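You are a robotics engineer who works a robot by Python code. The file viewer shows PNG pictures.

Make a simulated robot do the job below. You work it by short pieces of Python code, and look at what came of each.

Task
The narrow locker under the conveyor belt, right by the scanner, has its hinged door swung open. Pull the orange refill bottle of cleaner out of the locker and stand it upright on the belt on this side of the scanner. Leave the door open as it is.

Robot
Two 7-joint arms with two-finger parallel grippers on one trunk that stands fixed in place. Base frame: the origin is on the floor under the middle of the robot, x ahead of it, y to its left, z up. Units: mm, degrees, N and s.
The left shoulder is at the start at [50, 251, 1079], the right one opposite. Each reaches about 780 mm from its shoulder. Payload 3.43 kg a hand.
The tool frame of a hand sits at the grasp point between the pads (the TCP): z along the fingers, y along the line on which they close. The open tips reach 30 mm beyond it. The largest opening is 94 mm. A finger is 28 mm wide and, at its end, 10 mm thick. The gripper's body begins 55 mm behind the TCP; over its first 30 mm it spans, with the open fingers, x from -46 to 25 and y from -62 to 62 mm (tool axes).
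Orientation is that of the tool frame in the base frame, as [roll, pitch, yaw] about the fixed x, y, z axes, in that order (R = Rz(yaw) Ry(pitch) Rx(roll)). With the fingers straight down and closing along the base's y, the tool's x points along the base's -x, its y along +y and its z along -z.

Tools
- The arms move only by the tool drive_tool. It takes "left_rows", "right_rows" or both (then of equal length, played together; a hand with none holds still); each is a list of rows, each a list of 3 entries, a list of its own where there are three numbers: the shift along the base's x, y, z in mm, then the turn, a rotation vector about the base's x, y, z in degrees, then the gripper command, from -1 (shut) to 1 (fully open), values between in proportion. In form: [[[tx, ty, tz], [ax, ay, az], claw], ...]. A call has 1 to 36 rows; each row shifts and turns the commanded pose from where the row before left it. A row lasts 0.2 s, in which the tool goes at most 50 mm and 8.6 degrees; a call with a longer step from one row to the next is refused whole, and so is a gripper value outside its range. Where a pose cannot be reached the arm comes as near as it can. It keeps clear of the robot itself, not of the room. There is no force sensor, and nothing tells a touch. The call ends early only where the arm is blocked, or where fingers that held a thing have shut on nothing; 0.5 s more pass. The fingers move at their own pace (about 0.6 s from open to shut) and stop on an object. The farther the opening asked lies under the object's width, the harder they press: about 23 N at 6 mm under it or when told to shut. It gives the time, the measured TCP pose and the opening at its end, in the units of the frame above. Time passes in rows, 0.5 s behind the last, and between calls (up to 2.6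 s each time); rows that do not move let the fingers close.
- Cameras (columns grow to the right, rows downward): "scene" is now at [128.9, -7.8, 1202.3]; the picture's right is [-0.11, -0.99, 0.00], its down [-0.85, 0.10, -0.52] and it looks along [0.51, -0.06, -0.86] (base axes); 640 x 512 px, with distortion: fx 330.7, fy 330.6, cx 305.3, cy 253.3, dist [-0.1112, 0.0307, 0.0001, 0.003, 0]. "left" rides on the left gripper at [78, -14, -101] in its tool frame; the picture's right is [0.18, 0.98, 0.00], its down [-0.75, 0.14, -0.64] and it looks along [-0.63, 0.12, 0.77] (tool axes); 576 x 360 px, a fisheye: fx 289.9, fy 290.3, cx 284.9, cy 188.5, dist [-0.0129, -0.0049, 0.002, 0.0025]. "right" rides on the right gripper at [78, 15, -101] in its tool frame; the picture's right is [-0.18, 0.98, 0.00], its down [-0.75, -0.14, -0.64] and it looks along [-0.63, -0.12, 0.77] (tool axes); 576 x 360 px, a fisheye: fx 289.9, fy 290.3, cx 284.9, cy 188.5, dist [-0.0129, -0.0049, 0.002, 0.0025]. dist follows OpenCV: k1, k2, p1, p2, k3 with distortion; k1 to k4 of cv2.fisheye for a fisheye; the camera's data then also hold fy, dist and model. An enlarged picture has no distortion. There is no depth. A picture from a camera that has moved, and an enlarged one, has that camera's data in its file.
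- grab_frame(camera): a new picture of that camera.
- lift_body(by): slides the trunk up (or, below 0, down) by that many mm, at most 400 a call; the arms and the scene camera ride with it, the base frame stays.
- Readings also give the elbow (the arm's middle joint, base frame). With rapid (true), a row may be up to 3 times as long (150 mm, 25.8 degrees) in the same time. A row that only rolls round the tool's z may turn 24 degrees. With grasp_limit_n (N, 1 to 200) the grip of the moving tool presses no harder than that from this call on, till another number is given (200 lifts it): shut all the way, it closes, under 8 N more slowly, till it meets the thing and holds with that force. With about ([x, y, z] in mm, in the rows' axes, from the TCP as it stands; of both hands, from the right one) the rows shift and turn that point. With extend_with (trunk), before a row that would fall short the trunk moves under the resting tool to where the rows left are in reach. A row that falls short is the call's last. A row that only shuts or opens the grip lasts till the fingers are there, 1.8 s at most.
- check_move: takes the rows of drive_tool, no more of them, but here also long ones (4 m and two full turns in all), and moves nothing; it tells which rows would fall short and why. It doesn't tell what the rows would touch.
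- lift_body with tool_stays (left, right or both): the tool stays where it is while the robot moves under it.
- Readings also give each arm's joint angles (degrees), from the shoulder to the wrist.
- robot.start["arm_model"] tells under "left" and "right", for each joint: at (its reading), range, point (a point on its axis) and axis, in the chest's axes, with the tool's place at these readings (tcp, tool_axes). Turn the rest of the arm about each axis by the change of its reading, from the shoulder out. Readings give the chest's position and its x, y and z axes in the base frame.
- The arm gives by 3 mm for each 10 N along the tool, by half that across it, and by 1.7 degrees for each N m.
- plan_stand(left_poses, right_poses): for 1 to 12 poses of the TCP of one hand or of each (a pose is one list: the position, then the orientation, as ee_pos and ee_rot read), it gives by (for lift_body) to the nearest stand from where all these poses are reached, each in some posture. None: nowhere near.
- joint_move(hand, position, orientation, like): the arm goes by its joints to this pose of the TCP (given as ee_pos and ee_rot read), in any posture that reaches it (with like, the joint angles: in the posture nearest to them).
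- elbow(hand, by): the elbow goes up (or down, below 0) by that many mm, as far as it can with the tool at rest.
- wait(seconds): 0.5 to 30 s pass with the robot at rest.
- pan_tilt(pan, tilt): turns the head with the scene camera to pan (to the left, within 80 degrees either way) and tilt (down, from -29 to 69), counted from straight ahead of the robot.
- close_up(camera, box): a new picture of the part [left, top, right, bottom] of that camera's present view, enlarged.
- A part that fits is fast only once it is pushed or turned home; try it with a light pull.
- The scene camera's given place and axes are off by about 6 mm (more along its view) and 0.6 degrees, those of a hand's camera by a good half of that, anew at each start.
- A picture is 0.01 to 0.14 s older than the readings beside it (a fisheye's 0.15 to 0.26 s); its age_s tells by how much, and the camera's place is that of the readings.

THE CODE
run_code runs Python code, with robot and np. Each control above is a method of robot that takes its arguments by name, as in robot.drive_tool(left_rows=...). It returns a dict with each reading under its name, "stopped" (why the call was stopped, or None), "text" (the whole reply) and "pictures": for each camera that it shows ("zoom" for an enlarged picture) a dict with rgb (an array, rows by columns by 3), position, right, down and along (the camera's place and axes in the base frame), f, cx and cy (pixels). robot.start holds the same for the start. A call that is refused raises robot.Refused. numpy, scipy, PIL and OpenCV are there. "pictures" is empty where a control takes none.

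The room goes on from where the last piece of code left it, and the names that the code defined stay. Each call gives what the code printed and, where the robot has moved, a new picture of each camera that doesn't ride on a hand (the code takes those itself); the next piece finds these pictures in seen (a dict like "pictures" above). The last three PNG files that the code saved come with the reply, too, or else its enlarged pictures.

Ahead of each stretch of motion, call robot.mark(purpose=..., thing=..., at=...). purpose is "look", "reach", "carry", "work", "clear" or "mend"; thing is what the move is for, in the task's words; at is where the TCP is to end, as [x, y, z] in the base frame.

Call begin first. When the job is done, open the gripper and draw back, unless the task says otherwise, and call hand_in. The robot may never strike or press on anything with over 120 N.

Request:
begin()

```text
The code runs in /workdir/runs/start0.
time_s: 0.0
left_ee_pos: [340.8, -4.3, 1023.2]
left_ee_rot: [-179.9, 0.0, 180.0]
left_width: 93.9
left_joint angles: [111.9, 10.2, -87.0, 99.4, -67.5, 93.0, -89.7]
left_elbow: [327.4, 284.9, 1189.8]
right_ee_pos: [262.6, -394.9, 1034.3]
right_ee_rot: [179.9, -0.1, -180.0]
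right_width: 93.8
right_joint angles: [38.8, 98.8, -9.2, 127.5, -65.3, 108.7, -142.2]
right_elbow: [36.5, -544.6, 1125.2]
trunk travel left (down, up): [-294.0, 138.0]
chest position: [-2.0, 0.7, 1079.5]
chest axes: [[1.0, 0.0, 0.0], [0.0, 1.0, 0.0], [0.0, 0.0, 1.0]]
head pan, tilt: [-6.4, 58.9]
at 0 s; pictures: scene
```

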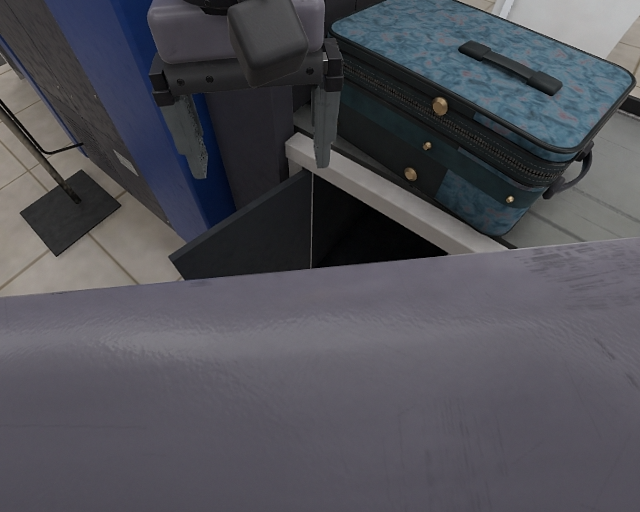

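```python
from PIL import Image
import json
print(robot.start.keys())
print(robot.start['text'])
print(robot.start['arm_model'])
def save(p,name):
    Image.fromarray(np.asarray(p['rgb']).astype(np.uint8)).save(name)
def info(p):
    return {k:(v if k!='rgb' else v.shape) for k,v in p.items()}
for c in ['left','right','scene']:
    r=robot.grab_frame(camera=c)
    p=r['pictures'][c]
    print(c,info(p))
    save(p,c+'0.png')
```

```text
dict_keys(['stopped', 'text', 'time_s', 'left_ee_pos', 'left_ee_rot', 'left_width', 'left_joint angles', 'left_elbow', 'right_ee_pos', 'right_ee_rot', 'right_width', 'right_joint angles', 'right_elbow', 'trunk travel left (down, up)', 'chest position', 'chest axes', 'head pan, tilt', 'pictures', 'arm_model'])
time_s: 0.0
left_ee_pos: [340.8, -4.3, 1023.2]
left_ee_rot: [-179.9, 0.0, 180.0]
left_width: 93.9
left_joint angles: [111.9, 10.2, -87.0, 99.4, -67.5, 93.0, -89.7]
left_elbow: [327.4, 284.9, 1189.8]
right_ee_pos: [262.6, -394.9, 1034.3]
right_ee_rot: [179.9, -0.1, -180.0]
right_width: 93.8
right_joint angles: [38.8, 98.8, -9.2, 127.5, -65.3, 108.7, -142.2]
right_elbow: [36.5, -544.6, 1125.2]
trunk travel left (down, up): [-294.0, 138.0]
chest position: [-2.0, 0.7, 1079.5]
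chest axes: [[1.0, 0.0, 0.0], [0.0, 1.0, 0.0], [0.0, 0.0, 1.0]]
head pan, tilt: [-6.4, 58.9]
{'left': {'at': [111.94, 10.22, -87.03, 99.38, -67.55, 93.03, -89.66], 'range': [[-66.0, 170.0], [-23.0, 147.0], [-147.0, 147.0], [2.0, 144.0], [-164.0, 164.0], [-115.0, 115.0], [-172.0, 172.0]], 'point': [[50.0, 186.7, 0.0], [50.0, 251.1, 0.0], [131.5, 267.0, 32.8], [324.6, 284.3, 111.7], [342.5, 192.6, 124.2], [341.4, -3.0, 134.6], [341.4, -3.0, 79.6]], 'axis': [[0.0, -1.0, 0.0], [-0.3736, 0.0, 0.9276], [-0.9129, -0.1775, -0.3677], [0.3816, -0.051, -0.9229], [0.0057, 0.9986, -0.0529], [1.0, -0.0057, 0.0], [0.0, 0.0001, 1.0]], 'slides': [False, False, False, False, False, False, False], 'tcp': [341.4, -3.0, -55.4], 'tool_axes': [[-1.0, -0.0001, 0.0], [-0.0001, 1.0, -0.0001], [0.0, -0.0001, -1.0]]}, 'right': {'at': [38.76, 98.81, -9.17, 127.46, -65.34, 108.7, -142.16], 'range': [[-66.0, 170.0], [-23.0, 147.0], [-147.0, 147.0], [2.0, 144.0], [-164.0, 164.0], [-115.0, 115.0], [-172.0, 172.0]], 'point': [[50.0, -186.7, 0.0], [50.0, -251.1, 0.0], [41.4, -339.4, 10.7], [38.8, -545.7, 45.4], [116.8, -508.1, 82.9], [263.2, -394.2, 145.7], [263.2, -394.2, 90.7]], 'axis': [[0.0, -1.0, 0.0], [-0.7798, 0.0, -0.6261], [-0.0958, -0.9882, 0.1194], [-0.4865, 0.1511, 0.8605], [0.7476, 0.5816, 0.3206], [-0.6138, 0.7894, -0.0008], [0.0005, -0.0006, -1.0]], 'slides': [False, False, False, False, False, False, False], 'tcp': [263.3, -394.3, -44.3], 'tool_axes': [[-1.0, -0.0004, -0.0005], [-0.0004, 1.0, -0.0006], [0.0005, -0.0006, -1.0]]}}
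left {'position': array([ 263.5,  -19.1, 1122.7]), 'right': array([-0.1835,  0.983 , -0.001 ]), 'down': array([0.7522, 0.1411, 0.6437]), 'along': array([ 0.6329,  0.1174, -0.7653]), 'f': 289.9, 'cx': 284.9, 'cy': 188.5, 'fy': 290.3, 'dist': array([-0.0129, -0.0049,  0.002 ,  0.0025]), 'model': 'fisheye', 'age_s': 0.232, 'rgb': (360, 576, 3)}
right {'position': array([ 185.7, -379.9, 1135.4]), 'right': array([ 1.850e-01,  9.827e-01, -2.000e-04]), 'down': array([ 0.7534, -0.1417,  0.6421]), 'along': array([ 0.631 , -0.1189, -0.7666]), 'f': 289.9, 'cx': 284.9, 'cy': 188.5, 'fy': 290.3, 'dist': array([-0.0129, -0.0049,  0.002 ,  0.0025]), 'model': 'fisheye', 'age_s': 0.187, 'rgb': (360, 576, 3)}
scene {'position': array([ 128.9,   -7.8, 1202.3]), 'right': array([-0.111 , -0.9938,  0.    ]), 'down': array([-0.8512,  0.0951, -0.5162]), 'along': array([ 0.5131, -0.0573, -0.8564]), 'f': 330.7, 'cx': 305.3, 'cy': 253.3, 'fy': 330.6, 'dist': array([-1.112e-01,  3.070e-02,  1.000e-04,  3.000e-03,  0.000e+00]), 'model': 'radial', 'age_s': 0.056, 'rgb': (512, 640, 3)}
at 0 s; pictures: left0.png, right0.png, scene0.png
```

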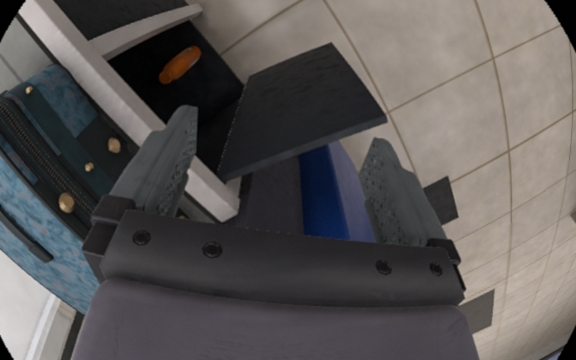

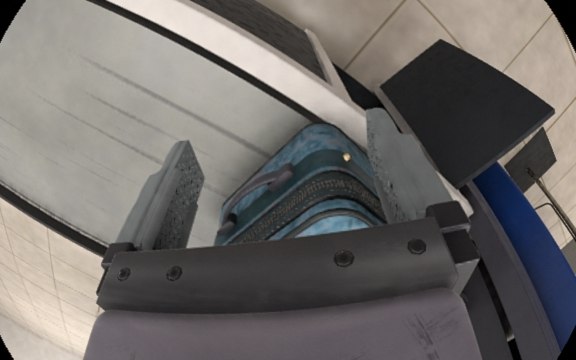

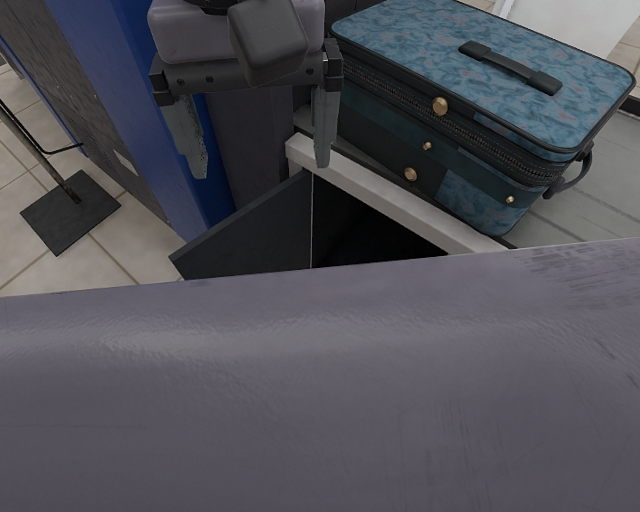

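```python
P0={}
for c in ['left','right','scene']:
    P0[c]=robot.grab_frame(camera=c)['pictures'][c]
r=robot.close_up(camera='left',box=[120,10,250,110]); zl=r['pictures']['zoom']; print(info(zl)); save(zl,'a.png')
r=robot.close_up(camera='left',box=[40,0,400,240]); zl2=r['pictures']['zoom']; print(info(zl2)); save(zl2,'b.png')
r=robot.close_up(camera='right',box=[260,0,576,220]); zr=r['pictures']['zoom']; print(info(zr)); save(zr,'c.png')
```

```text
{'position': array([ 263.5,  -19.1, 1122.7]), 'right': array([-0.1835,  0.983 , -0.001 ]), 'down': array([0.7522, 0.1411, 0.6437]), 'along': array([ 0.6329,  0.1174, -0.7653]), 'f': 895.3, 'cx': 686.9, 'cy': 784.1, 'age_s': 0.232, 'rgb': (576, 576, 3)}
{'position': array([ 263.5,  -19.1, 1122.7]), 'right': array([-0.1835,  0.983 , -0.001 ]), 'down': array([0.7522, 0.1411, 0.6437]), 'along': array([ 0.6329,  0.1174, -0.7653]), 'f': 289.6, 'cx': 430.0, 'cy': 417.6, 'age_s': 0.232, 'rgb': (576, 576, 3)}
{'position': array([ 185.7, -379.9, 1135.4]), 'right': array([ 1.850e-01,  9.827e-01, -2.000e-04]), 'down': array([ 0.7534, -0.1417,  0.6421]), 'along': array([ 0.631 , -0.1189, -0.7666]), 'f': 248.2, 'cx': 43.6, 'cy': 532.1, 'age_s': 0.187, 'rgb': (576, 576, 3)}
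at 0 s; pictures: a.png, b.png, c.png
```

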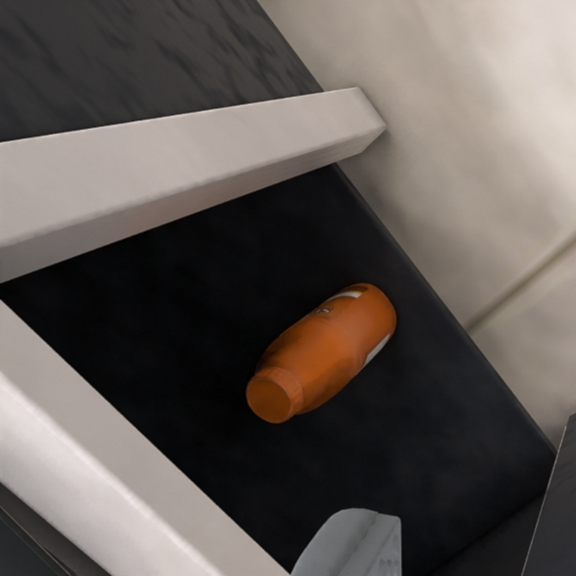

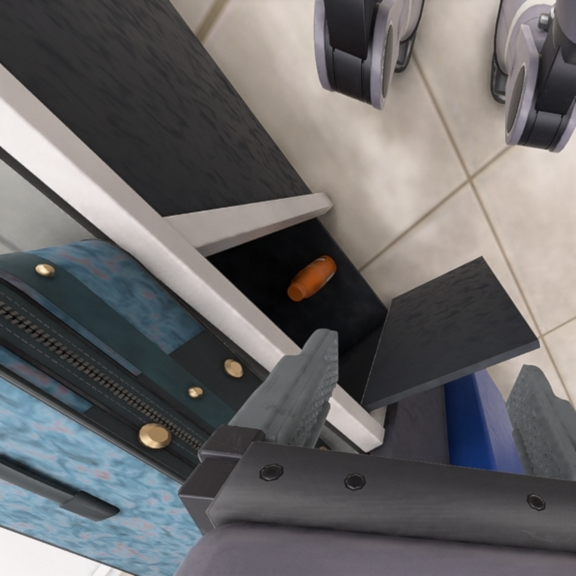

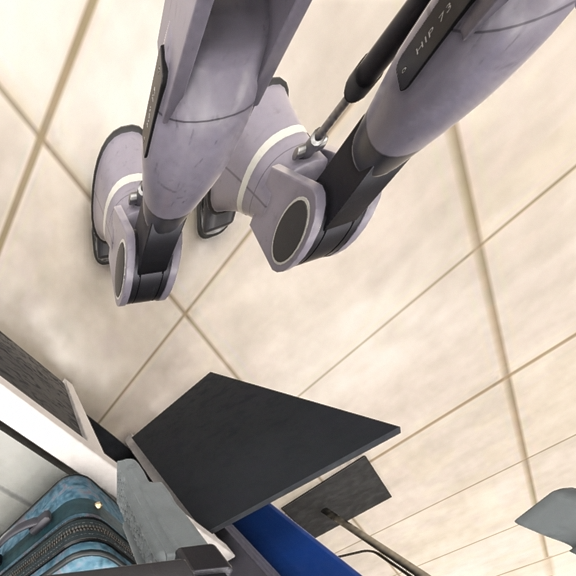

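```python
import cv2
from scipy.spatial.transform import Rotation as Rot
def ray(p,u,v):
    fx=p['f'];fy=p.get('fy',fx)
    if p.get('model')=='fisheye':
        K=np.array([[fx,0,p['cx']],[0,fy,p['cy']],[0,0,1]])
        xd=(u-p['cx'])/fx; yd=(v-p['cy'])/fy
        td=np.hypot(xd,yd); t=td; k=p['dist']
        for i in range(30):
            t=td/(1+k[0]*t**2+k[1]*t**4+k[2]*t**6+k[3]*t**8)
        s=np.sin(t)/max(td,1e-9)
        d=np.array([xd*s,yd*s,np.cos(t)])
    elif p.get('model')=='radial':
        K=np.array([[fx,0,p['cx']],[0,fy,p['cy']],[0,0,1]])
        x,y=cv2.undistortPointsIter(np.array([[[u,v]]],float),K,np.array(p['dist']),None,None,(3,100,1e-9))[0,0]
        d=np.array([x,y,1])
    else:
        d=np.array([(u-p['cx'])/fx,(v-p['cy'])/fy,1])
    w=d[0]*np.array(p['right'])+d[1]*np.array(p['down'])+d[2]*np.array(p['along'])
    return np.array(p['position'],float),w/np.linalg.norm(w)
def proj(p,X):
    X=np.array(X,float)-p['position']
    c=np.array([X@p['right'],X@p['down'],X@p['along']])
    fx=p['f'];fy=p.get('fy',fx)
    if p.get('model')=='fisheye':
        r=np.hypot(c[0],c[1]); t=np.arctan2(r,c[2]);k=p['dist']
        td=t*(1+k[0]*t**2+k[1]*t**4+k[2]*t**6+k[3]*t**8)
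        return np.array([p['cx']+fx*td*c[0]/r,p['cy']+fy*td*c[1]/r])
    x,y=c[0]/c[2],c[1]/c[2]
    if p.get('model')=='radial':
        k1,k2,p1,p2,k3=p['dist'];r2=x*x+y*y
        f=1+k1*r2+k2*r2*r2+k3*r2**3
        x,y=x*f+2*p1*x*y+p2*(r2+2*x*x),y*f+p1*(r2+2*y*y)+2*p2*x*y
    return np.array([p['cx']+fx*x,p['cy']+fy*y])
def tri(*rays):
    A=np.zeros((3,3));b=np.zeros(3)
    for o,d in rays:
        M=np.eye(3)-np.outer(d,d);A+=M;b+=M@o
    X=np.linalg.solve(A,b)
    return X.round(1),[round(float(np.linalg.norm(np.cross(X-o,d))),1) for o,d in rays]
def onz(r,z):
    o,d=r;return (o+d*(z-o[2])/d[2]).round(1)
np.set_printoptions(suppress=True,precision=2,linewidth=150)
S=P0['scene']
print('door top free',tri(ray(zl2,537,340),ray(zr,400,428),ray(S,168,258)))
print('door bottom free',tri(ray(zl2,483,257),ray(zr,211,373)))
print('door top hinge',tri(ray(zl2,364,405),ray(zr,212,530),ray(S,308,170)))
print('door bottom hinge',tri(ray(zl2,391,300),ray(zr,132,438)))
print('tile cross',tri(ray(zl2,470,178),ray(zr,186,313)))
print('rail end',tri(ray(zl2,381,446),ray(S,287,141)))
for z in [0,50,100,150,200,250,300,350]:
    print(z,'bottle base',onz(ray(zl,368,312),z),'cap',onz(ray(zl,270,400),z),'front edge',onz(ray(zl,338,165),z),onz(ray(zl,556,450),z),'leg',onz(ray(zl,386,128),z))
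r=robot.close_up(camera='scene',box=[160,80,400,300]); zs=r['pictures']['zoom']; save(zs,'a.png')
r=robot.close_up(camera='scene',box=[380,20,640,280]); zs2=r['pictures']['zoom']; save(zs2,'b.png')
r=robot.close_up(camera='right',box=[20,0,400,250]); zr2=r['pictures']['zoom']; save(zr2,'c.png')
```

```text
door top free (array([433.5, 191.2, 701.4]), [11.4, 4.3, 15.1])
door bottom free (array([429.3, 182.6,  90.8]), [1.7, 1.7])
door top hinge (array([605.4, -73.5, 710.9]), [8.1, 5.5, 13.4])
door bottom hinge (array([608.5, -90. , 106.3]), [3.6, 3.6])
tile cross (array([248.5,  97.6,  17. ]), [2.4, 2.4])
rail end (array([542.7, -28.7, 856.9]), [3.7, 3.7])
0 bottle base [ 570.1 -331.3    0. ] cap [ 690.2 -451.4    0. ] front edge [ 434.5 -356.1    0. ] [ 686.8 -107.3    0. ] leg [ 393.6 -306.3    0. ]
50 bottle base [ 556.5 -317.4   50. ] cap [ 671.2 -432.2   50. ] front edge [ 426.9 -341.1   50. ] [ 667.9 -103.4   50. ] leg [ 387.8 -293.5   50. ]
100 bottle base [ 542.8 -303.5  100. ] cap [ 652.2 -412.9  100. ] front edge [ 419.2 -326.1  100. ] [649.1 -99.4 100. ] leg [ 382.  -280.7  100. ]
150 bottle base [ 529.2 -289.6  150. ] cap [ 633.2 -393.7  150. ] front edge [ 411.6 -311.1  150. ] [630.2 -95.5 150. ] leg [ 376.2 -267.9  150. ]
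200 bottle base [ 515.5 -275.7  200. ] cap [ 614.2 -374.4  200. ] front edge [ 404.  -296.1  200. ] [611.4 -91.6 200. ] leg [ 370.4 -255.2  200. ]
250 bottle base [ 501.8 -261.8  250. ] cap [ 595.2 -355.2  250. ] front edge [ 396.4 -281.1  250. ] [592.5 -87.7 250. ] leg [ 364.7 -242.4  250. ]
300 bottle base [ 488.2 -247.9  300. ] cap [ 576.2 -335.9  300. ] front edge [ 388.8 -266.1  300. ] [573.7 -83.7 300. ] leg [ 358.9 -229.6  300. ]
350 bottle base [ 474.5 -234.   350. ] cap [ 557.2 -316.7  350. ] front edge [ 381.2 -251.1  350. ] [554.8 -79.8 350. ] leg [ 353.1 -216.8  350. ]
at 0 s; pictures: a.png, b.png, c.png
```

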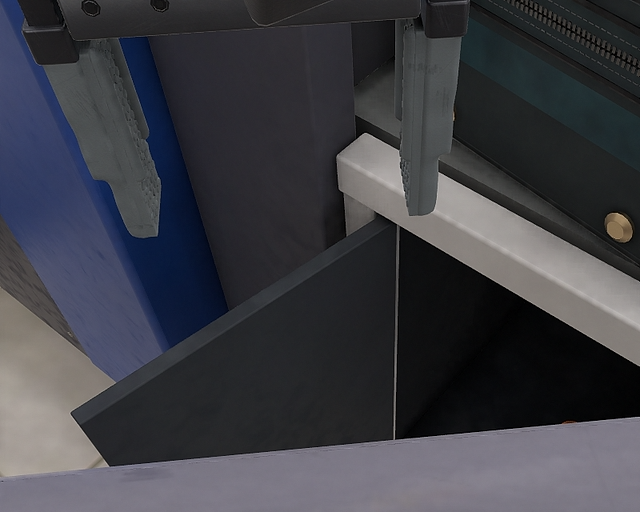

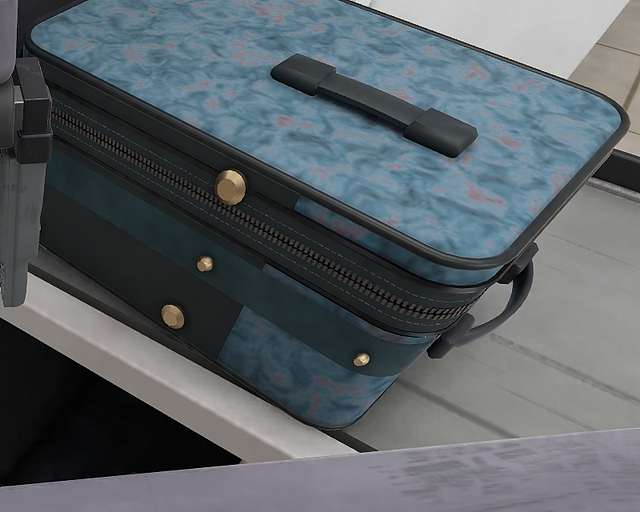

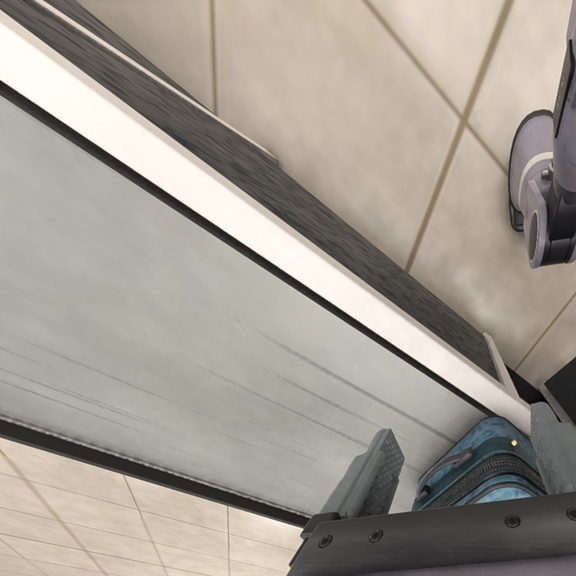

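```python
def zoom(c,box,name=None,gamma=1.0):
    z=robot.close_up(camera=c,box=box)['pictures']['zoom']
    if name:
        im=(255*(np.asarray(z['rgb'])/255.)**gamma).astype(np.uint8)
        Image.fromarray(im).save(name)
    return z
zs3=zoom('scene',[320,200,430,290],'a.png',0.55)
zl3=zoom('left',[170,20,400,230],'b.png',0.6)
zr3=zoom('right',[280,10,440,150],'c.png',0.6)
print(tri(ray(zs,568,421),ray(zl,270,400)))
```

```text
(array([ 483. , -241.2,  544.9]), [0.4, 0.4])
at 0 s; pictures: a.png, b.png, c.png
```

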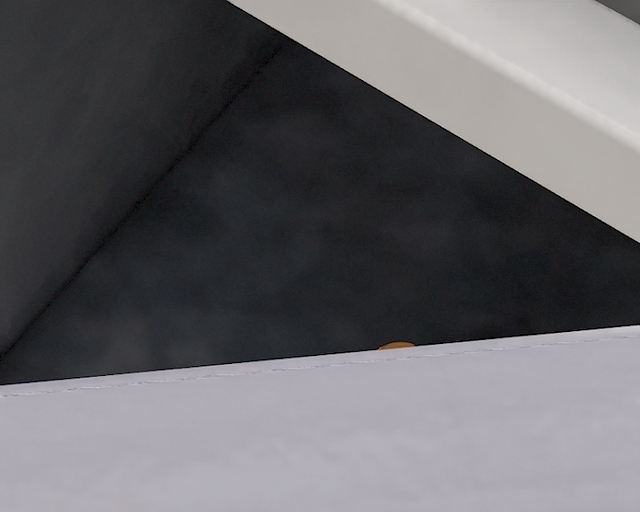

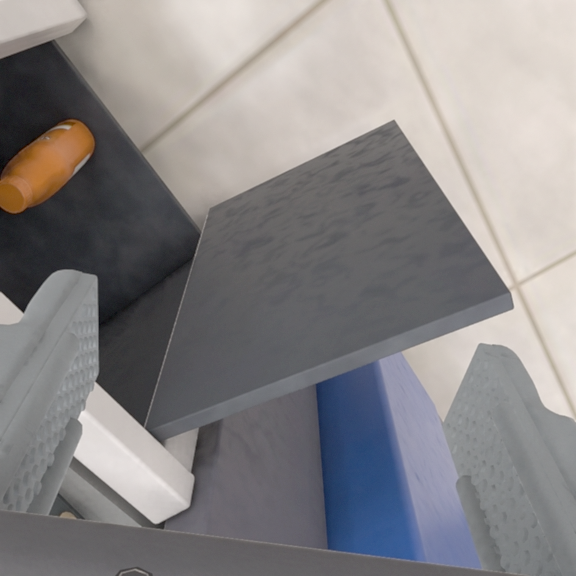

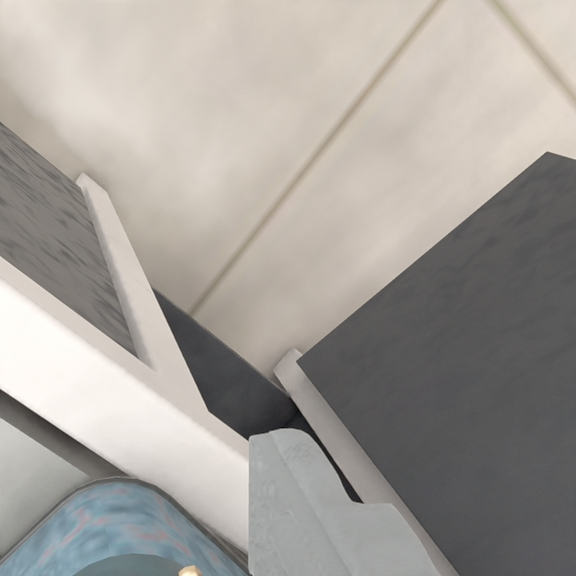

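```python
def plane(p,a,b):
    o,d1=ray(p,*a);_,d2=ray(p,*b);n=np.cross(d1,d2);return o,n/np.linalg.norm(n)
def hdir(pl):
    d=np.cross(pl[1],[0,0,1]);d/=np.linalg.norm(d)
    if d[0]<0:d=-d
    return np.degrees(np.arctan2(d[1],d[0]))
L={'R rail outer bottom':plane(zr2,(8,0),(532,406)),
'R rail/black':plane(zr2,(0,81),(494,415)),
'R black/belt':plane(zr2,(0,94),(486,417)),
'R far belt':plane(zr2,(0,418),(308,516)),
'R far belt2':plane(zr2,(0,436),(304,528)),
'L rail bottom':plane(zl,(0,299),(291,575)),
'L rail bottom2':plane(zl2,(0,65),(290,340)),
'L rail outer top':plane(zl,(0,372),(222,575)),
'L rail inner top':plane(zl2,(0,148),(268,374)),
'L floor front':plane(zl,(338,165),(556,450)),
'R floor front':plane(zr3,(155,290),(293,400)),
'S rail bottom':plane(zs3,(230,2),(640,244)),
'S rail bottom2':plane(zs,(339,190),(640,365)),
'S rail outer top':plane(zs3,(385,0),(640,136)),
'S rail inner top':plane(zs,(367,133),(640,281)),
'S floor/wall':plane(zs3,(0,358),(287,40)),
'L floor/wall':plane(zl3,(193,258),(100,325)),
'L door top':plane(zl3,(510,292),(146,428)),
'L door bottom':plane(zl3,(394,121),(209,209)),
'R door bottom':plane(zr3,(547,152),(297,360)),
'tile':plane(zl2,(470,178),(362,273)),
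}
for k,v in L.items():print(k,round(hdir(v),2))
```

```text
R rail outer bottom 44.06
R rail/black 44.56
R black/belt 44.39
R far belt 45.32
R far belt2 44.8
L rail bottom 44.84
L rail bottom2 44.72
L rail outer top 44.3
L rail inner top 44.12
L floor front 44.6
R floor front 44.83
S rail bottom 44.37
S rail bottom2 44.79
S rail outer top 46.46
S rail inner top 44.66
S floor/wall -45.3
L floor/wall -44.94
L door top -55.65
L door bottom -55.43
R door bottom -55.32
tile -43.62
at 0 s; pictures: none, as the robot has not moved
```

```python
TH=np.radians(44.7)
A=np.array([np.cos(TH),np.sin(TH),0]);N=np.array([np.sin(TH),-np.cos(TH),0]);Z=np.array([0,0,1.])
C=np.array([N,A,Z])  # base->conv (n,a,z)
def toC(X):return (C@np.array(X,float)).round(1)
def toB(X):return C.T@np.array(X,float)
def line2(obs,ax=(0,2)):
    Am=np.zeros((2,2));b=np.zeros(2);rs=[]
    for p,uv in obs:
        o,d=ray(p,*uv);o=(C@o)[list(ax)];d=(C@d)[list(ax)];d/=np.linalg.norm(d)
        M=np.eye(2)-np.outer(d,d);Am+=M;b+=M@o;rs.append((o,d))
    X=np.linalg.solve(Am,b)
    return X.round(1),[round(float(d[0]*(X-o)[1]-d[1]*(X-o)[0]),1) for o,d in rs]
for c in P0:print(c,toC(P0[c]['position']))
print('rail outer bottom',line2([(zr3,(100,327)),(zl,(150,441)),(zs3,(435,123))]))
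print('rail inner top',line2([(zr2,(400,351)),(zl2,(134,261)),(zs,(503,207))]))
print('floor front',line2([(zl,(447,307)),(zr3,(224,345))]))
print('floor/wall (a,z)',line2([(zs3,(143,199)),(zl3,(146,291))],(1,2)))
for nm,rs in {'leg foot1':(ray(zl,386,128),ray(zr3,106,192)),'leg foot2':(ray(zl,358,88),ray(zr3,84,173)),
 'door bot hinge':(ray(zl3,209,209),ray(zr3,297,360)),'door bot free':(ray(zl3,394,121),ray(zr3,547,152)),
 'door top free':(ray(zl3,510,292),ray(zr,400,427),ray(zs,79,424)),
 'door top hinge':(ray(zl3,146,428),ray(zs,396,224)),
 'floor corner':(ray(zl3,197,238),ray(zr3,297,405)),
 'stud1':(ray(zl2,154,435),ray(zs2,230,186)),'stud2':(ray(zl2,234,368),ray(zs2,173,316)),'stud3':(ray(zl2,195,392),ray(zs2,205,264)),
 'stud4':(ray(zl2,45,270),ray(zs2,362,359),ray(zr2,514,442))}.items():
    X,e=tri(*rs);print(nm,X,toC(X),e)
for z in [0,100,120,150,200]:
    print(z,'legs',toC(onz(ray(zl,386,128),z)),toC(onz(ray(zl,358,88),z)),toC(onz(ray(zr3,106,192),z)),toC(onz(ray(zr3,84,173),z)),toC(onz(ray(zr3,294,349),z)),toC(onz(ray(zr3,275,370),z)))
for z in [100,120,150,300,330,360,390]:
    print(z,'base',toC(onz(ray(zl,366,315),z)),'cap',toC(onz(ray(zl,270,400),z)),'S cap',toC(onz(ray(zs3,398,342),z)))
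print('shoulders',toC([50,251,785]),toC([50,-251,785]))
```

```text
left [ 198.9  173.9 1122.7]
right [ 400.7 -135.2 1135.4]
scene [  96.2   86.1 1202.3]
rail outer bottom (array([481.5, 714.1]), [-0.3, 1.9, -1.6])
rail inner top (array([528.9, 748.5]), [-0.1, 1.3, -1.1])
floor front (array([527.9,  96. ]), [0.0, -0.0])
floor/wall (a,z) (array([371.2, 305.1]), [0.0, -0.0])
leg foot1 [ 389.6 -303.9    6.6] [490.1  63.2   6.6] [3.3, 3.3]
leg foot2 [ 362.4 -328.3   13.8] [488.3  26.7  13.8] [2.3, 2.3]
door bot hinge [607.9 -88.2  98.1] [490.3 370.1  98.1] [3.3, 3.3]
door bot free [426.3 177.7  93.2] [173.5 428.   93.2] [3.1, 3.1]
door top free [430.4 189.  700.6] [168.4 438.9 700.6] [7.6, 2.7, 9.9]
door top hinge [512.8 -63.6 815.6] [405.9 319.8 815.6] [2.8, 2.8]
floor corner [ 643.1 -100.   148.5] [523.4 386.8 148.5] [0.8, 0.8]
stud1 [ 463.1 -208.6  958.1] [474.  182.4 958.1] [4.3, 4.3]
stud2 [ 468.6 -206.4  838.6] [476.3 187.9 838.6] [1.3, 1.3]
stud3 [ 463.3 -212.9  895.9] [477.2 179.6 895.9] [2.2, 2.2]
stud4 [ 393.1 -339.2  845.3] [517.6  40.8 845.3] [4.2, 7.7, 3.8]
0 legs [494.6  64.3   0. ] [493.9  26.1   0. ] [487.9  62.4   0. ] [487.3  27.3   0. ] [487.7 400.3   0. ] [523.6 400.1   0. ]
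100 legs [468.2  74.1 100. ] [467.6  39.3 100. ] [480.2  45.  100. ] [479.7  13.  100. ] [480.1 353.2 100. ] [512.8 353.  100. ]
120 legs [463.  76. 120.] [462.3  41.9 120. ] [478.6  41.5 120. ] [478.2  10.1 120. ] [478.5 343.7 120. ] [510.6 343.5 120. ]
150 legs [455.  79. 150.] [454.5  45.9 150. ] [476.3  36.4 150. ] [475.9   5.8 150. ] [476.2 329.5 150. ] [507.3 329.4 150. ]
200 legs [441.9  83.8 200. ] [441.3  52.4 200. ] [472.5  27.6 200. ] [472.1  -1.3 200. ] [472.4 306.  200. ] [501.9 305.8 200. ]
100 base [601.4 173.1 100. ] cap [752.2 173.2 100. ] S cap [793.3 231.4 100. ]
120 base [593.6 173.2 120. ] cap [741.4 173.2 120. ] S cap [780.7 228.8 120. ]
150 base [581.8 173.2 150. ] cap [725.2 173.2 150. ] S cap [761.7 224.8 150. ]
300 base [522.6 173.3 300. ] cap [644.1 173.3 300. ] S cap [666.9 205.  300. ]
330 base [510.8 173.3 330. ] cap [627.9 173.3 330. ] S cap [647.9 201.1 330. ]
360 base [499.  173.3 360. ] cap [611.6 173.3 360. ] S cap [628.9 197.2 360. ]
390 base [487.3 173.4 390. ] cap [595.4 173.3 390. ] S cap [609.9 193.3 390. ]
shoulders [-143.2  212.1  785. ] [ 213.6 -141.   785. ]
at 0 s; pictures: none, as the robot has not moved
```

```python
zb=zoom('left',[150,36,210,94],'a.png',0.7)
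print(info(zb))
for nm,rs in {'R knee hub':(ray(zl2,378,62),ray(zr,178,262)),'L knee hub':(ray(zl2,519,102),ray(zr,291,230)),'R knee front':(ray(zl2,347,98),ray(zr,145,301))}.items():
    X,e=tri(*rs);print(nm,X,toC(X),e)
print('black/belt',line2([(zr2,(400,360)),(zs,(503,181))]))
print('far belt',line2([(zr2,(154,467)),(zs2,(620,188))]))
print('far belt2',line2([(zr2,(152,482)),(zs2,(628,153))]))
zs4=zoom('scene',[440,120,640,270],'b.png',0.8)
zr4=zoom('right',[190,80,390,250],'c.png',0.8)
```

```text
{'position': array([ 263.5,  -19.1, 1122.7]), 'right': array([-0.18,  0.98, -0.  ]), 'down': array([0.75, 0.14, 0.64]), 'along': array([ 0.63,  0.12, -0.77]), 'f': 1968.6, 'cx': 1116.0, 'cy': 1258.2, 'age_s': 0.232, 'rgb': (576, 576, 3)}
R knee hub [ 148.8 -117.9  456.2] [188.5  22.8 456.2] [4.3, 4.3]
L knee hub [139.9 113.5 394.6] [ 17.7 179.3 394.6] [2.9, 2.9]
R knee front [ 192.2 -167.7  434.3] [254.4  18.7 434.3] [3.9, 3.9]
black/belt (array([532.8, 772.6]), [-0.0, -0.0])
far belt (array([966.8, 814.1]), [-0.0, 0.0])
far belt2 (array([944.7, 854.7]), [-0.0, 0.0])
at 0 s; pictures: a.png, b.png, c.png
```

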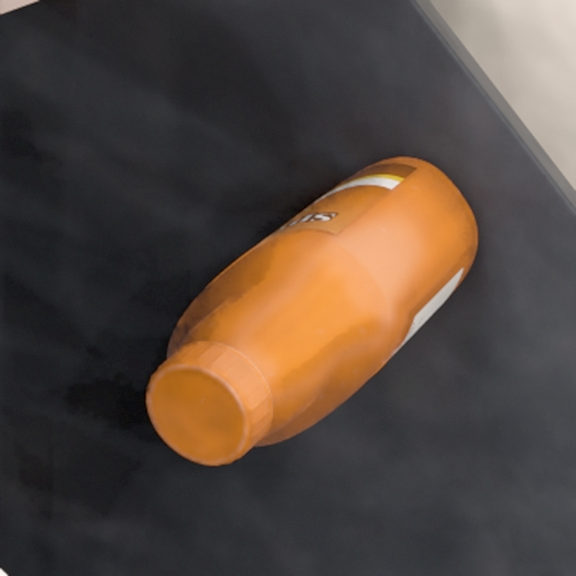

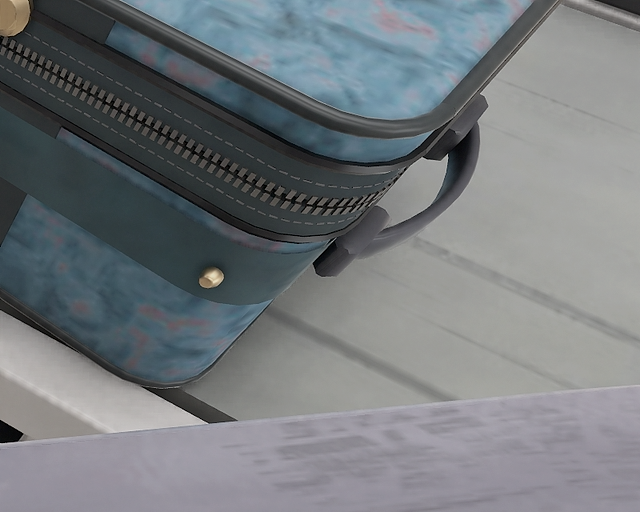

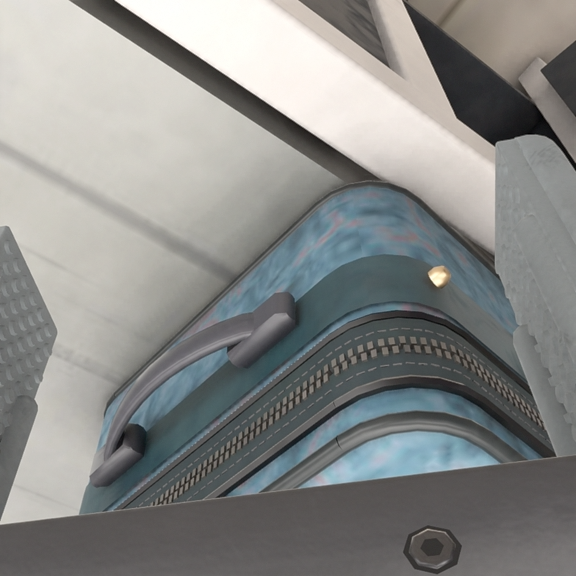

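```python
print('streak',line2([(zs4,(350,352)),(zr4,(100,202))]),line2([(zs4,(530,288)),(zr4,(80,360))]))
print('black/belt',line2([(zs4,(215,407)),(zr4,(220,97))]),'rail/black',line2([(zs4,(185,409)),(zr4,(240,88))]))
for nm,rs in {'stud4':(ray(zs4,211,277),ray(zr4,439,275)),'handle end':(ray(zs4,325,275),ray(zr4,287,294)),'handle end2':(ray(zs4,484,97),ray(zr4,96,482))}.items():
    X,e=tri(*rs);print(nm,X,toC(X),e)
for uv in [(147,398),(185,365),(238,400),(248,438),(215,466),(165,442)]:
    print('cap',toC(onz(ray(zb,*uv),390)))
for uv,z in [((195,298),320),((290,438),320),((260,241),260),((370,382),260),((330,190),190),((425,320),190),((385,160),125),((475,260),125),((452,180),120)]:
    print('body',toC(onz(ray(zb,*uv),z)))
AM=robot.start['arm_model']
def fk(hand,q,chest=np.array([-2,0.7,1079.5])):
    m=AM[hand];R=np.eye(3);t=np.zeros(3);pts=[]
    for i in range(7):
        p=np.array(m['point'][i]);a=np.array(m['axis'][i]);a=a/np.linalg.norm(a)
        pts.append(R@p+t+chest)
        Ri=Rot.from_rotvec(a*np.radians(q[i]-m['at'][i])).as_matrix()
        t=R@(p-Ri@p)+t;R=R@Ri
    return R@np.array(m['tcp'])+t+chest,R@np.array(m['tool_axes']).T,np.array(pts)
q0=np.array(robot.start['right_joint angles'])
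print(fk('right',q0))
print(fk('right',np.zeros(7)))
```

```text
streak (array([620.7, 759.6]), [-0.0, 0.0]) (array([715.2, 777.6]), [0.0, -0.0])
black/belt (array([534.1, 757.6]), [0.0, -0.0]) rail/black (array([525.9, 753.5]), [0.0, 0.0])
stud4 [ 398.3 -339.4  841.7] [521.4  44.4 841.7] [5.1, 5.1]
handle end [ 404.3 -412.5  828.2] [577.6  -2.8 828.2] [4.4, 4.4]
handle end2 [ 500.4 -541.6  850.2] [736.9 -25.3 850.2] [6.0, 6.0]
cap [606.4 159.3 390. ]
cap [586.2 159.6 390. ]
cap [580.2 178.  390. ]
cap [587.6 188.8 390. ]
cap [605.4 188.6 390. ]
cap [613.5 172.8 390. ]
body [600.6 144.7 320. ]
body [611.  199.5 320. ]
body [592.  143.2 260. ]
body [596.5 204.9 260. ]
body [583.7 144.1 190. ]
body [588.7 203.  190. ]
body [580.5 147.6 125. ]
body [577.2 199.7 125. ]
body [563.3 170.3 120. ]
(array([ 261.14, -393.38, 1035.14]), array([[-1., -0.,  0.],
       [-0.,  1., -0.],
       [-0., -0., -1.]]), array([[  48.  , -186.  , 1079.5 ],
       [  48.  , -250.4 , 1079.5 ],
       [  39.4 , -338.7 , 1090.18],
       [  36.81, -545.01, 1124.84],
       [ 114.78, -507.35, 1162.34],
       [ 261.1 , -393.35, 1225.14],
       [ 261.08, -393.33, 1170.14]]))
(array([  47.89, -250.42,  303.84]), array([[-1.,  0., -0.],
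       [ 0.,  1.,  0.],
       [ 0.,  0., -1.]]), array([[  48.  , -186.  , 1079.5 ],
       [  48.  , -250.4 , 1079.5 ],
       [  47.99, -250.44,  990.14],
       [  67.96, -250.37,  781.88],
       [  47.9 , -250.36,  689.68],
       [  47.87, -250.36,  493.84],
       [  47.87, -250.4 ,  438.84]]))
at 0 s; pictures: none, as the robot has not moved
```

```python
from scipy.optimize import least_squares
def Rtool(pitch,psi,camup=False):
    p=np.radians(pitch);s=np.radians(psi)
    z=np.array([np.cos(p)*np.cos(s),np.cos(p)*np.sin(s),-np.sin(p)])
    y=np.array([-np.sin(s),np.cos(s),0])
    if camup:y=-y
    x=np.cross(y,z)
    return C.T@np.array([x,y,z]).T
RNG=np.array(AM['right']['range'])
def ik(pos,R,cz,qs,w=0.002,elbow=None):
    ch=np.array([-2,0.7,cz])
    def f(q):
        p,Rq,pts=fk('right',q,ch)
        r=[p-pos,Rot.from_matrix(Rq@R.T).as_rotvec()*300,(q-qs)*w]
        if elbow is not None:r.append((pts[3]-elbow)*0.02)
        return np.concatenate(r)
    s=least_squares(f,np.clip(qs,RNG[:,0]+1,RNG[:,1]-1),bounds=(RNG[:,0],RNG[:,1]))
    return s.x,np.linalg.norm(s.fun[:6])
rng=np.random.default_rng(0)
for camup in [False,True]:
  for nm,pos,pitch,psi,cz,el in [('grasp',[597,175,280],35,5,790,[300,-30,550]),('pre',[430,140,750],45,15,1079,[250,-130,800]),('place',[640,-220,930],35,-10,1079,[250,-330,880])]:
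    sols=[]
    for k in range(14):
        qs=rng.uniform(RNG[:,0],RNG[:,1])
        q,e=ik(toB(pos),Rtool(pitch,psi,camup),cz,qs,0.0001,toB(el))
        if e<1 and not any(np.abs(q-s).max()<5 for s in sols):sols.append(q)
    for q in sols:
        pts=fk('right',q,np.array([-2,.7,cz]))[2]
        print(camup,nm,q.round(0),'elbow',toC(pts[3]),'wrist',toC(pts[5]),pts[5].round(0))
```

```text
False grasp [ 20.  -2.  -9.  47. 119.  44. -93.] elbow [289.2 -46.7 518.2] wrist [442.  161.5 389. ] [ 426. -201.  389.]
False grasp [ 20.  -2.  -9.  47. -61. -44.  87.] elbow [289.2 -46.7 518.2] wrist [441.9 161.5 388.9] [ 426. -201.  389.]
False grasp [ 58. -23. 132.  47. -79.  25. -16.] elbow [301.7  94.6 632.2] wrist [442.  161.5 388.9] [ 426. -201.  389.]
False grasp [  55.   15. -120.   47. -164.   60.  -47.] elbow [417.9 -19.3 612.7] wrist [441.9 161.5 388.9] [ 426. -201.  389.]
False grasp [ 58. -23. 132.  47. 101. -25. 164.] elbow [301.7  94.6 632.2] wrist [442.  161.4 388.8] [ 426. -201.  389.]
False pre [ -1.   9. -30. 120. -32. -90.  55.] elbow [ 244.6 -159.3  783. ] wrist [300.2 105.3 884.3] [ 286. -139.  884.]
False pre [  61.   38. -102.  120. -164.  101.  -60.] elbow [ 481.9 -106.8  957.5] wrist [300.2 105.4 884.4] [ 286. -139.  884.]
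False place [-24.  40.  51. 130.  18. -87.  39.] elbow [ 300.6 -338.8  873.2] wrist [ 486.7 -192.9 1038.9] [ 205. -482. 1039.]
False place [ 156.  140. -129.  130.   18.  -87.   39.] elbow [ 300.6 -338.8  873.2] wrist [ 486.7 -192.9 1038.9] [ 205. -482. 1039.]
False place [ 154.   25.  129.  130.   -4.  -40. -172.] elbow [ 399.1 -152.  1310.9] wrist [ 486.7 -193.1 1038.9] [ 205. -482. 1039.]
False place [ 41.  -1.  68. 130. 164.  89. 145.] elbow [359.7  -7.7 857.5] wrist [ 486.9 -192.7 1039.2] [ 205. -482. 1039.]
False place [ 156.  140. -129.  130. -161.   87. -141.] elbow [ 300.6 -338.8  873.2] wrist [ 486.7 -193.  1039. ] [ 205. -482. 1039.]
True grasp [ 20.  -2.  -9.  47. 119.  44.  87.] elbow [289.2 -46.8 518.1] wrist [442.  161.4 389. ] [ 426. -201.  389.]
True grasp [ 20.  -2.  -9.  47. -61. -44. -93.] elbow [289.2 -46.8 518.1] wrist [442.  161.4 389. ] [ 426. -201.  389.]
True grasp [  55.   15. -120.   47. -164.   60.  133.] elbow [417.9 -19.3 612.7] wrist [442.  161.5 389. ] [ 426. -201.  389.]
True grasp [ 58. -23. 132.  47. 101. -25. -16.] elbow [301.7  94.6 632.2] wrist [442.  161.4 388.9] [ 426. -201.  389.]
True pre [ -1.   9. -30. 120. 148.  90.  55.] elbow [ 244.5 -159.3  783. ] wrist [300.3 105.2 884.4] [ 286. -139.  884.]
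True pre [  61.   38. -102.  120. -164.  101.  120.] elbow [ 481.9 -106.9  957.5] wrist [300.3 105.4 884.5] [ 286. -139.  884.]
True place [ 17.  11.  57. 130.  -3. -94. 172.] elbow [ 330.3 -125.9  805.8] wrist [ 486.7 -193.1 1039. ] [ 205. -482. 1039.]
True place [ 141.   15.  126.  130.  164.   43. -147.] elbow [ 410.6  -73.8 1290.6] wrist [ 486.8 -193.2 1039. ] [ 205. -482. 1039.]
True place [ 156.  140. -129.  130.   19.  -87. -141.] elbow [ 300.6 -338.8  873.2] wrist [ 486.7 -193.  1039. ] [ 205. -482. 1039.]
True place [ 156.  140. -129.  130. -161.   87.   39.] elbow [ 300.6 -338.8  873.2] wrist [ 486.7 -193.  1039. ] [ 205. -482. 1039.]
True place [ 41.  -1.  68. 130. 164.  89. -35.] elbow [359.8  -7.8 857.6] wrist [ 486.9 -192.8 1039.2] [ 205. -482. 1039.]
at 0 s; pictures: none, as the robot has not moved
```

```python
def rpy(R):return Rot.from_matrix(R).as_euler('xyz',degrees=True)
def Rof(e):return Rot.from_euler('xyz',e,degrees=True).as_matrix()
HP=np.array([[0,47,30],[0,-47,30],[25,62,-55],[25,-62,-55],[-46,62,-55],[-46,-62,-55],[105,15,-90],[105,15,-140]],float)
for camup in [True,False]:
    R=Rtool(38,10,camup);pos=toB([415,145,690])
    q,e=ik(pos,R,1079.5,np.array([5,5,-25,100,-40,-70,-115 if camup else 65.]),0.0001,toB([250,-130,790]))
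    print(camup,q.round(0),e)
    for s in np.linspace(0,1,11):
        qq=q0+(q-q0)*s;p,Rq,pts=fk('right',qq)
        h=np.array([toC(p+Rq@x) for x in HP])
        print(' ',round(s,1),'tcp',toC(p),'z',(C@Rq[:,2]).round(2),'x',(C@Rq[:,0]).round(2),'maxn',h[:,0].max(),'minz',h[:,2].min(),'el',toC(pts[3]),'wr',toC(pts[5]))
    R0=Rof(robot.start['right_ee_rot'])
    rv=Rot.from_matrix(R@R0.T).as_rotvec(degrees=True)
    r=robot.check_move(right_rows=[[(pos-robot.start['right_ee_pos']).tolist(),rv.tolist(),1]])
    print(r['text'])
    print(robot.plan_stand(right_poses=[toB([595,175,285]).tolist()+rpy(Rtool(38,5,camup)).tolist()])['text'])
```

```text
True [  -2.   11.  -39.  107.  -43.  -85. -105.] 0.018010807307663617
  0.0 tcp [ 463.3  -91.1 1035.1] z [ 0. -0. -1.] x [-0.7  -0.71 -0.  ] maxn 539.7 minz 1005.1 el [ 413.3 -357.2 1124.8] wr [ 463.2  -91.1 1225.1]
  0.1 tcp [ 452.9   -5.9 1006.7] z [-0.19  0.34 -0.92] x [-0.74 -0.67 -0.1 ] maxn 537.5 minz 961.2 el [ 436.2 -338.3 1087.2] wr [ 489.3  -70.6 1181.5]
  0.2 tcp [440.3  70.6 999.3] z [-0.35  0.63 -0.7 ] x [-0.82 -0.56 -0.09] maxn 525.1 minz 945.0 el [ 450.1 -318.2 1045.8] wr [ 506.   -48.4 1132.1]
  0.3 tcp [ 438.   133.  1004.3] z [-0.39  0.83 -0.39] x [-0.91 -0.41  0.02] maxn 510.1 minz 949.3 el [ 454.2 -297.7 1002.4] wr [ 512.   -25.3 1078.8]
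  0.4 tcp [ 451.9  179.2 1008. ] z [-0.29  0.95 -0.09] x [-0.93 -0.26  0.24] maxn 523.7 minz 941.5 el [ 448.6 -277.3  958.7] wr [ 506.5   -2.1 1024.1]
  0.5 tcp [478.8 208.6 996.8] z [-0.06  0.99  0.14] x [-0.85 -0.12  0.51] maxn 553.4 minz 913.1 el [ 433.3 -257.4  916.5] wr [489.3  20.7 970.6]
  0.6 tcp [508.5 221.8 962.2] z [0.25 0.94 0.22] x [-0.65 -0.    0.76] maxn 569.1 minz 877.4 el [ 409.2 -238.2  877.6] wr [460.9  42.6 921. ]
  0.7 tcp [526.7 220.1 903.5] z [0.55 0.83 0.14] x [-0.35  0.08  0.93] maxn 578.9 minz 832.6 el [ 377.1 -219.8  843.7] wr [422.5  63.3 877.8]
  0.8 tcp [520.7 204.9 828.6] z [ 0.76  0.64 -0.08] x [-0.    0.12  0.99] maxn 574.0 minz 781.3 el [ 338.4 -202.2  816.2] wr [375.9  82.8 843.3]
  0.9 tcp [483.2 178.8 752. ] z [ 0.84  0.41 -0.35] x [0.33 0.13 0.93] maxn 528.6 minz 726.9 el [ 294.6 -185.1  796.2] wr [323.3 101.3 819.3]
  1.0 tcp [415. 145. 690.] z [ 0.78  0.14 -0.62] x [0.61 0.11 0.79] maxn 446.4 minz 671.5 el [ 247.7 -168.2  784.5] wr [267.5 119.  807. ]
right hand would fall short: row 1 (row 1: joint 1, 2 at its end (1 is at the shoulder); short by 179.0 mm and 63.0 degrees; another posture of the arm reaches the last pose; with extend_with the robot looks for a place from which the rows are in reach)
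by: None
False [ -2.  11. -39. 107. -43. -85.  75.] 0.017999373939674965
  0.0 tcp [ 463.3  -91.1 1035.1] z [ 0. -0. -1.] x [-0.7  -0.71 -0.  ] maxn 539.7 minz 1005.1 el [ 413.3 -357.2 1124.8] wr [ 463.2  -91.1 1225.1]
  0.1 tcp [ 452.9   -5.9 1006.6] z [-0.19  0.34 -0.92] x [-0.9  -0.43  0.03] maxn 529.1 minz 960.7 el [ 436.2 -338.3 1087.2] wr [ 489.3  -70.6 1181.5]
  0.2 tcp [440.3  70.5 999.3] z [-0.35  0.63 -0.7 ] x [-0.93 -0.13  0.34] maxn 509.5 minz 948.8 el [ 450.1 -318.2 1045.8] wr [ 506.   -48.4 1132.1]
  0.3 tcp [ 438.   133.  1004.3] z [-0.39  0.83 -0.39] x [-0.65  0.05  0.76] maxn 529.8 minz 958.7 el [ 454.2 -297.7 1002.4] wr [ 512.   -25.3 1078.8]
  0.4 tcp [ 451.9  179.2 1007.9] z [-0.29  0.95 -0.09] x [-0.09  0.06  0.99] maxn 530.9 minz 962.7 el [ 448.6 -277.3  958.7] wr [ 506.5   -2.1 1024.1]
  0.5 tcp [478.8 208.6 996.8] z [-0.06  0.99  0.14] x [ 0.52 -0.09  0.85] maxn 554.1 minz 918.5 el [ 433.3 -257.4  916.5] wr [489.3  20.7 970.6]
  0.6 tcp [508.5 221.8 962.2] z [0.25 0.94 0.22] x [ 0.88 -0.31  0.34] maxn 584.7 minz 877.8 el [ 409.2 -238.2  877.6] wr [460.9  42.6 921. ]
  0.7 tcp [526.7 220.1 903.5] z [0.55 0.83 0.14] x [ 0.82 -0.5  -0.28] maxn 560.9 minz 830.1 el [ 377.1 -219.8  843.7] wr [422.5  63.3 877.7]
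  0.8 tcp [520.7 204.9 828.6] z [ 0.76  0.64 -0.08] x [ 0.38 -0.54 -0.75] maxn 568.1 minz 747.3 el [ 338.4 -202.2  816.2] wr [375.9  82.9 843.2]
  0.9 tcp [483.2 178.8 751.9] z [ 0.84  0.41 -0.35] x [-0.18 -0.4  -0.9 ] maxn 532.4 minz 685.7 el [ 294.7 -185.   796.2] wr [323.3 101.3 819.2]
  1.0 tcp [415. 145. 690.] z [ 0.78  0.14 -0.62] x [-0.61 -0.11 -0.79] maxn 446.4 minz 662.7 el [ 247.7 -168.1  784.5] wr [267.5 119.  806.9]
right hand would fall short: row 1 (row 1: joint 4 at its end (1 is at the shoulder); short by 298.0 mm and 45.0 degrees; another posture of the arm reaches the last pose; with extend_with the robot looks for a place from which the rows are in reach)
by: None
at 0 s; pictures: scene
```

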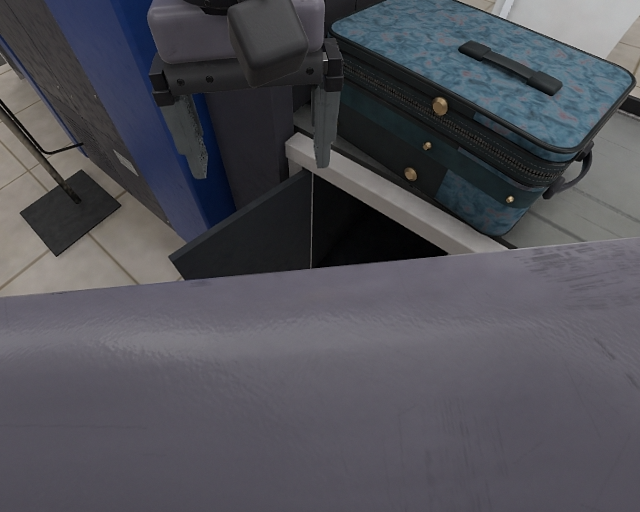

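```python
import time
t=time.time()
r=robot.plan_stand(right_poses=[toB([595,175,360]).tolist()+rpy(Rtool(50,25,True)).tolist()]);print(r,time.time()-t)
for camup in [True,False]:
  for z in [285,325,365]:
    for pitch in [25,40,55]:
        out=[]
        for psi in [0,15,30]:
            r=robot.plan_stand(right_poses=[toB([595,175,z]).tolist()+rpy(Rtool(pitch,psi,camup)).tolist()])
            out.append(r.get('by'))
        print(camup,z,pitch,out,round(time.time()-t))
        if time.time()-t>200:break
```

```text
{'stopped': None, 'text': 'by: -200.0', 'by': -200.0, 'pictures': {}} 0.1253502368927002
True 285 25 [None, None, None] 1
True 285 40 [None, None, None] 1
True 285 55 [None, None, None] 1
True 325 25 [None, None, None] 2
True 325 40 [None, None, -200.0] 2
True 325 55 [None, None, -200.0] 3
True 365 25 [None, -200.0, -200.0] 3
True 365 40 [-200.0, -200.0, -200.0] 3
True 365 55 [-200.0, -200.0, -200.0] 4
False 285 25 [None, None, None] 4
False 285 40 [None, None, None] 4
False 285 55 [None, None, None] 5
False 325 25 [None, None, None] 5
False 325 40 [None, None, -200.0] 6
False 325 55 [None, None, -200.0] 6
False 365 25 [None, -200.0, -200.0] 6
False 365 40 [-200.0, -200.0, -200.0] 7
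False 365 55 [-200.0, -200.0, -200.0] 7
at 0 s; pictures: scene
```

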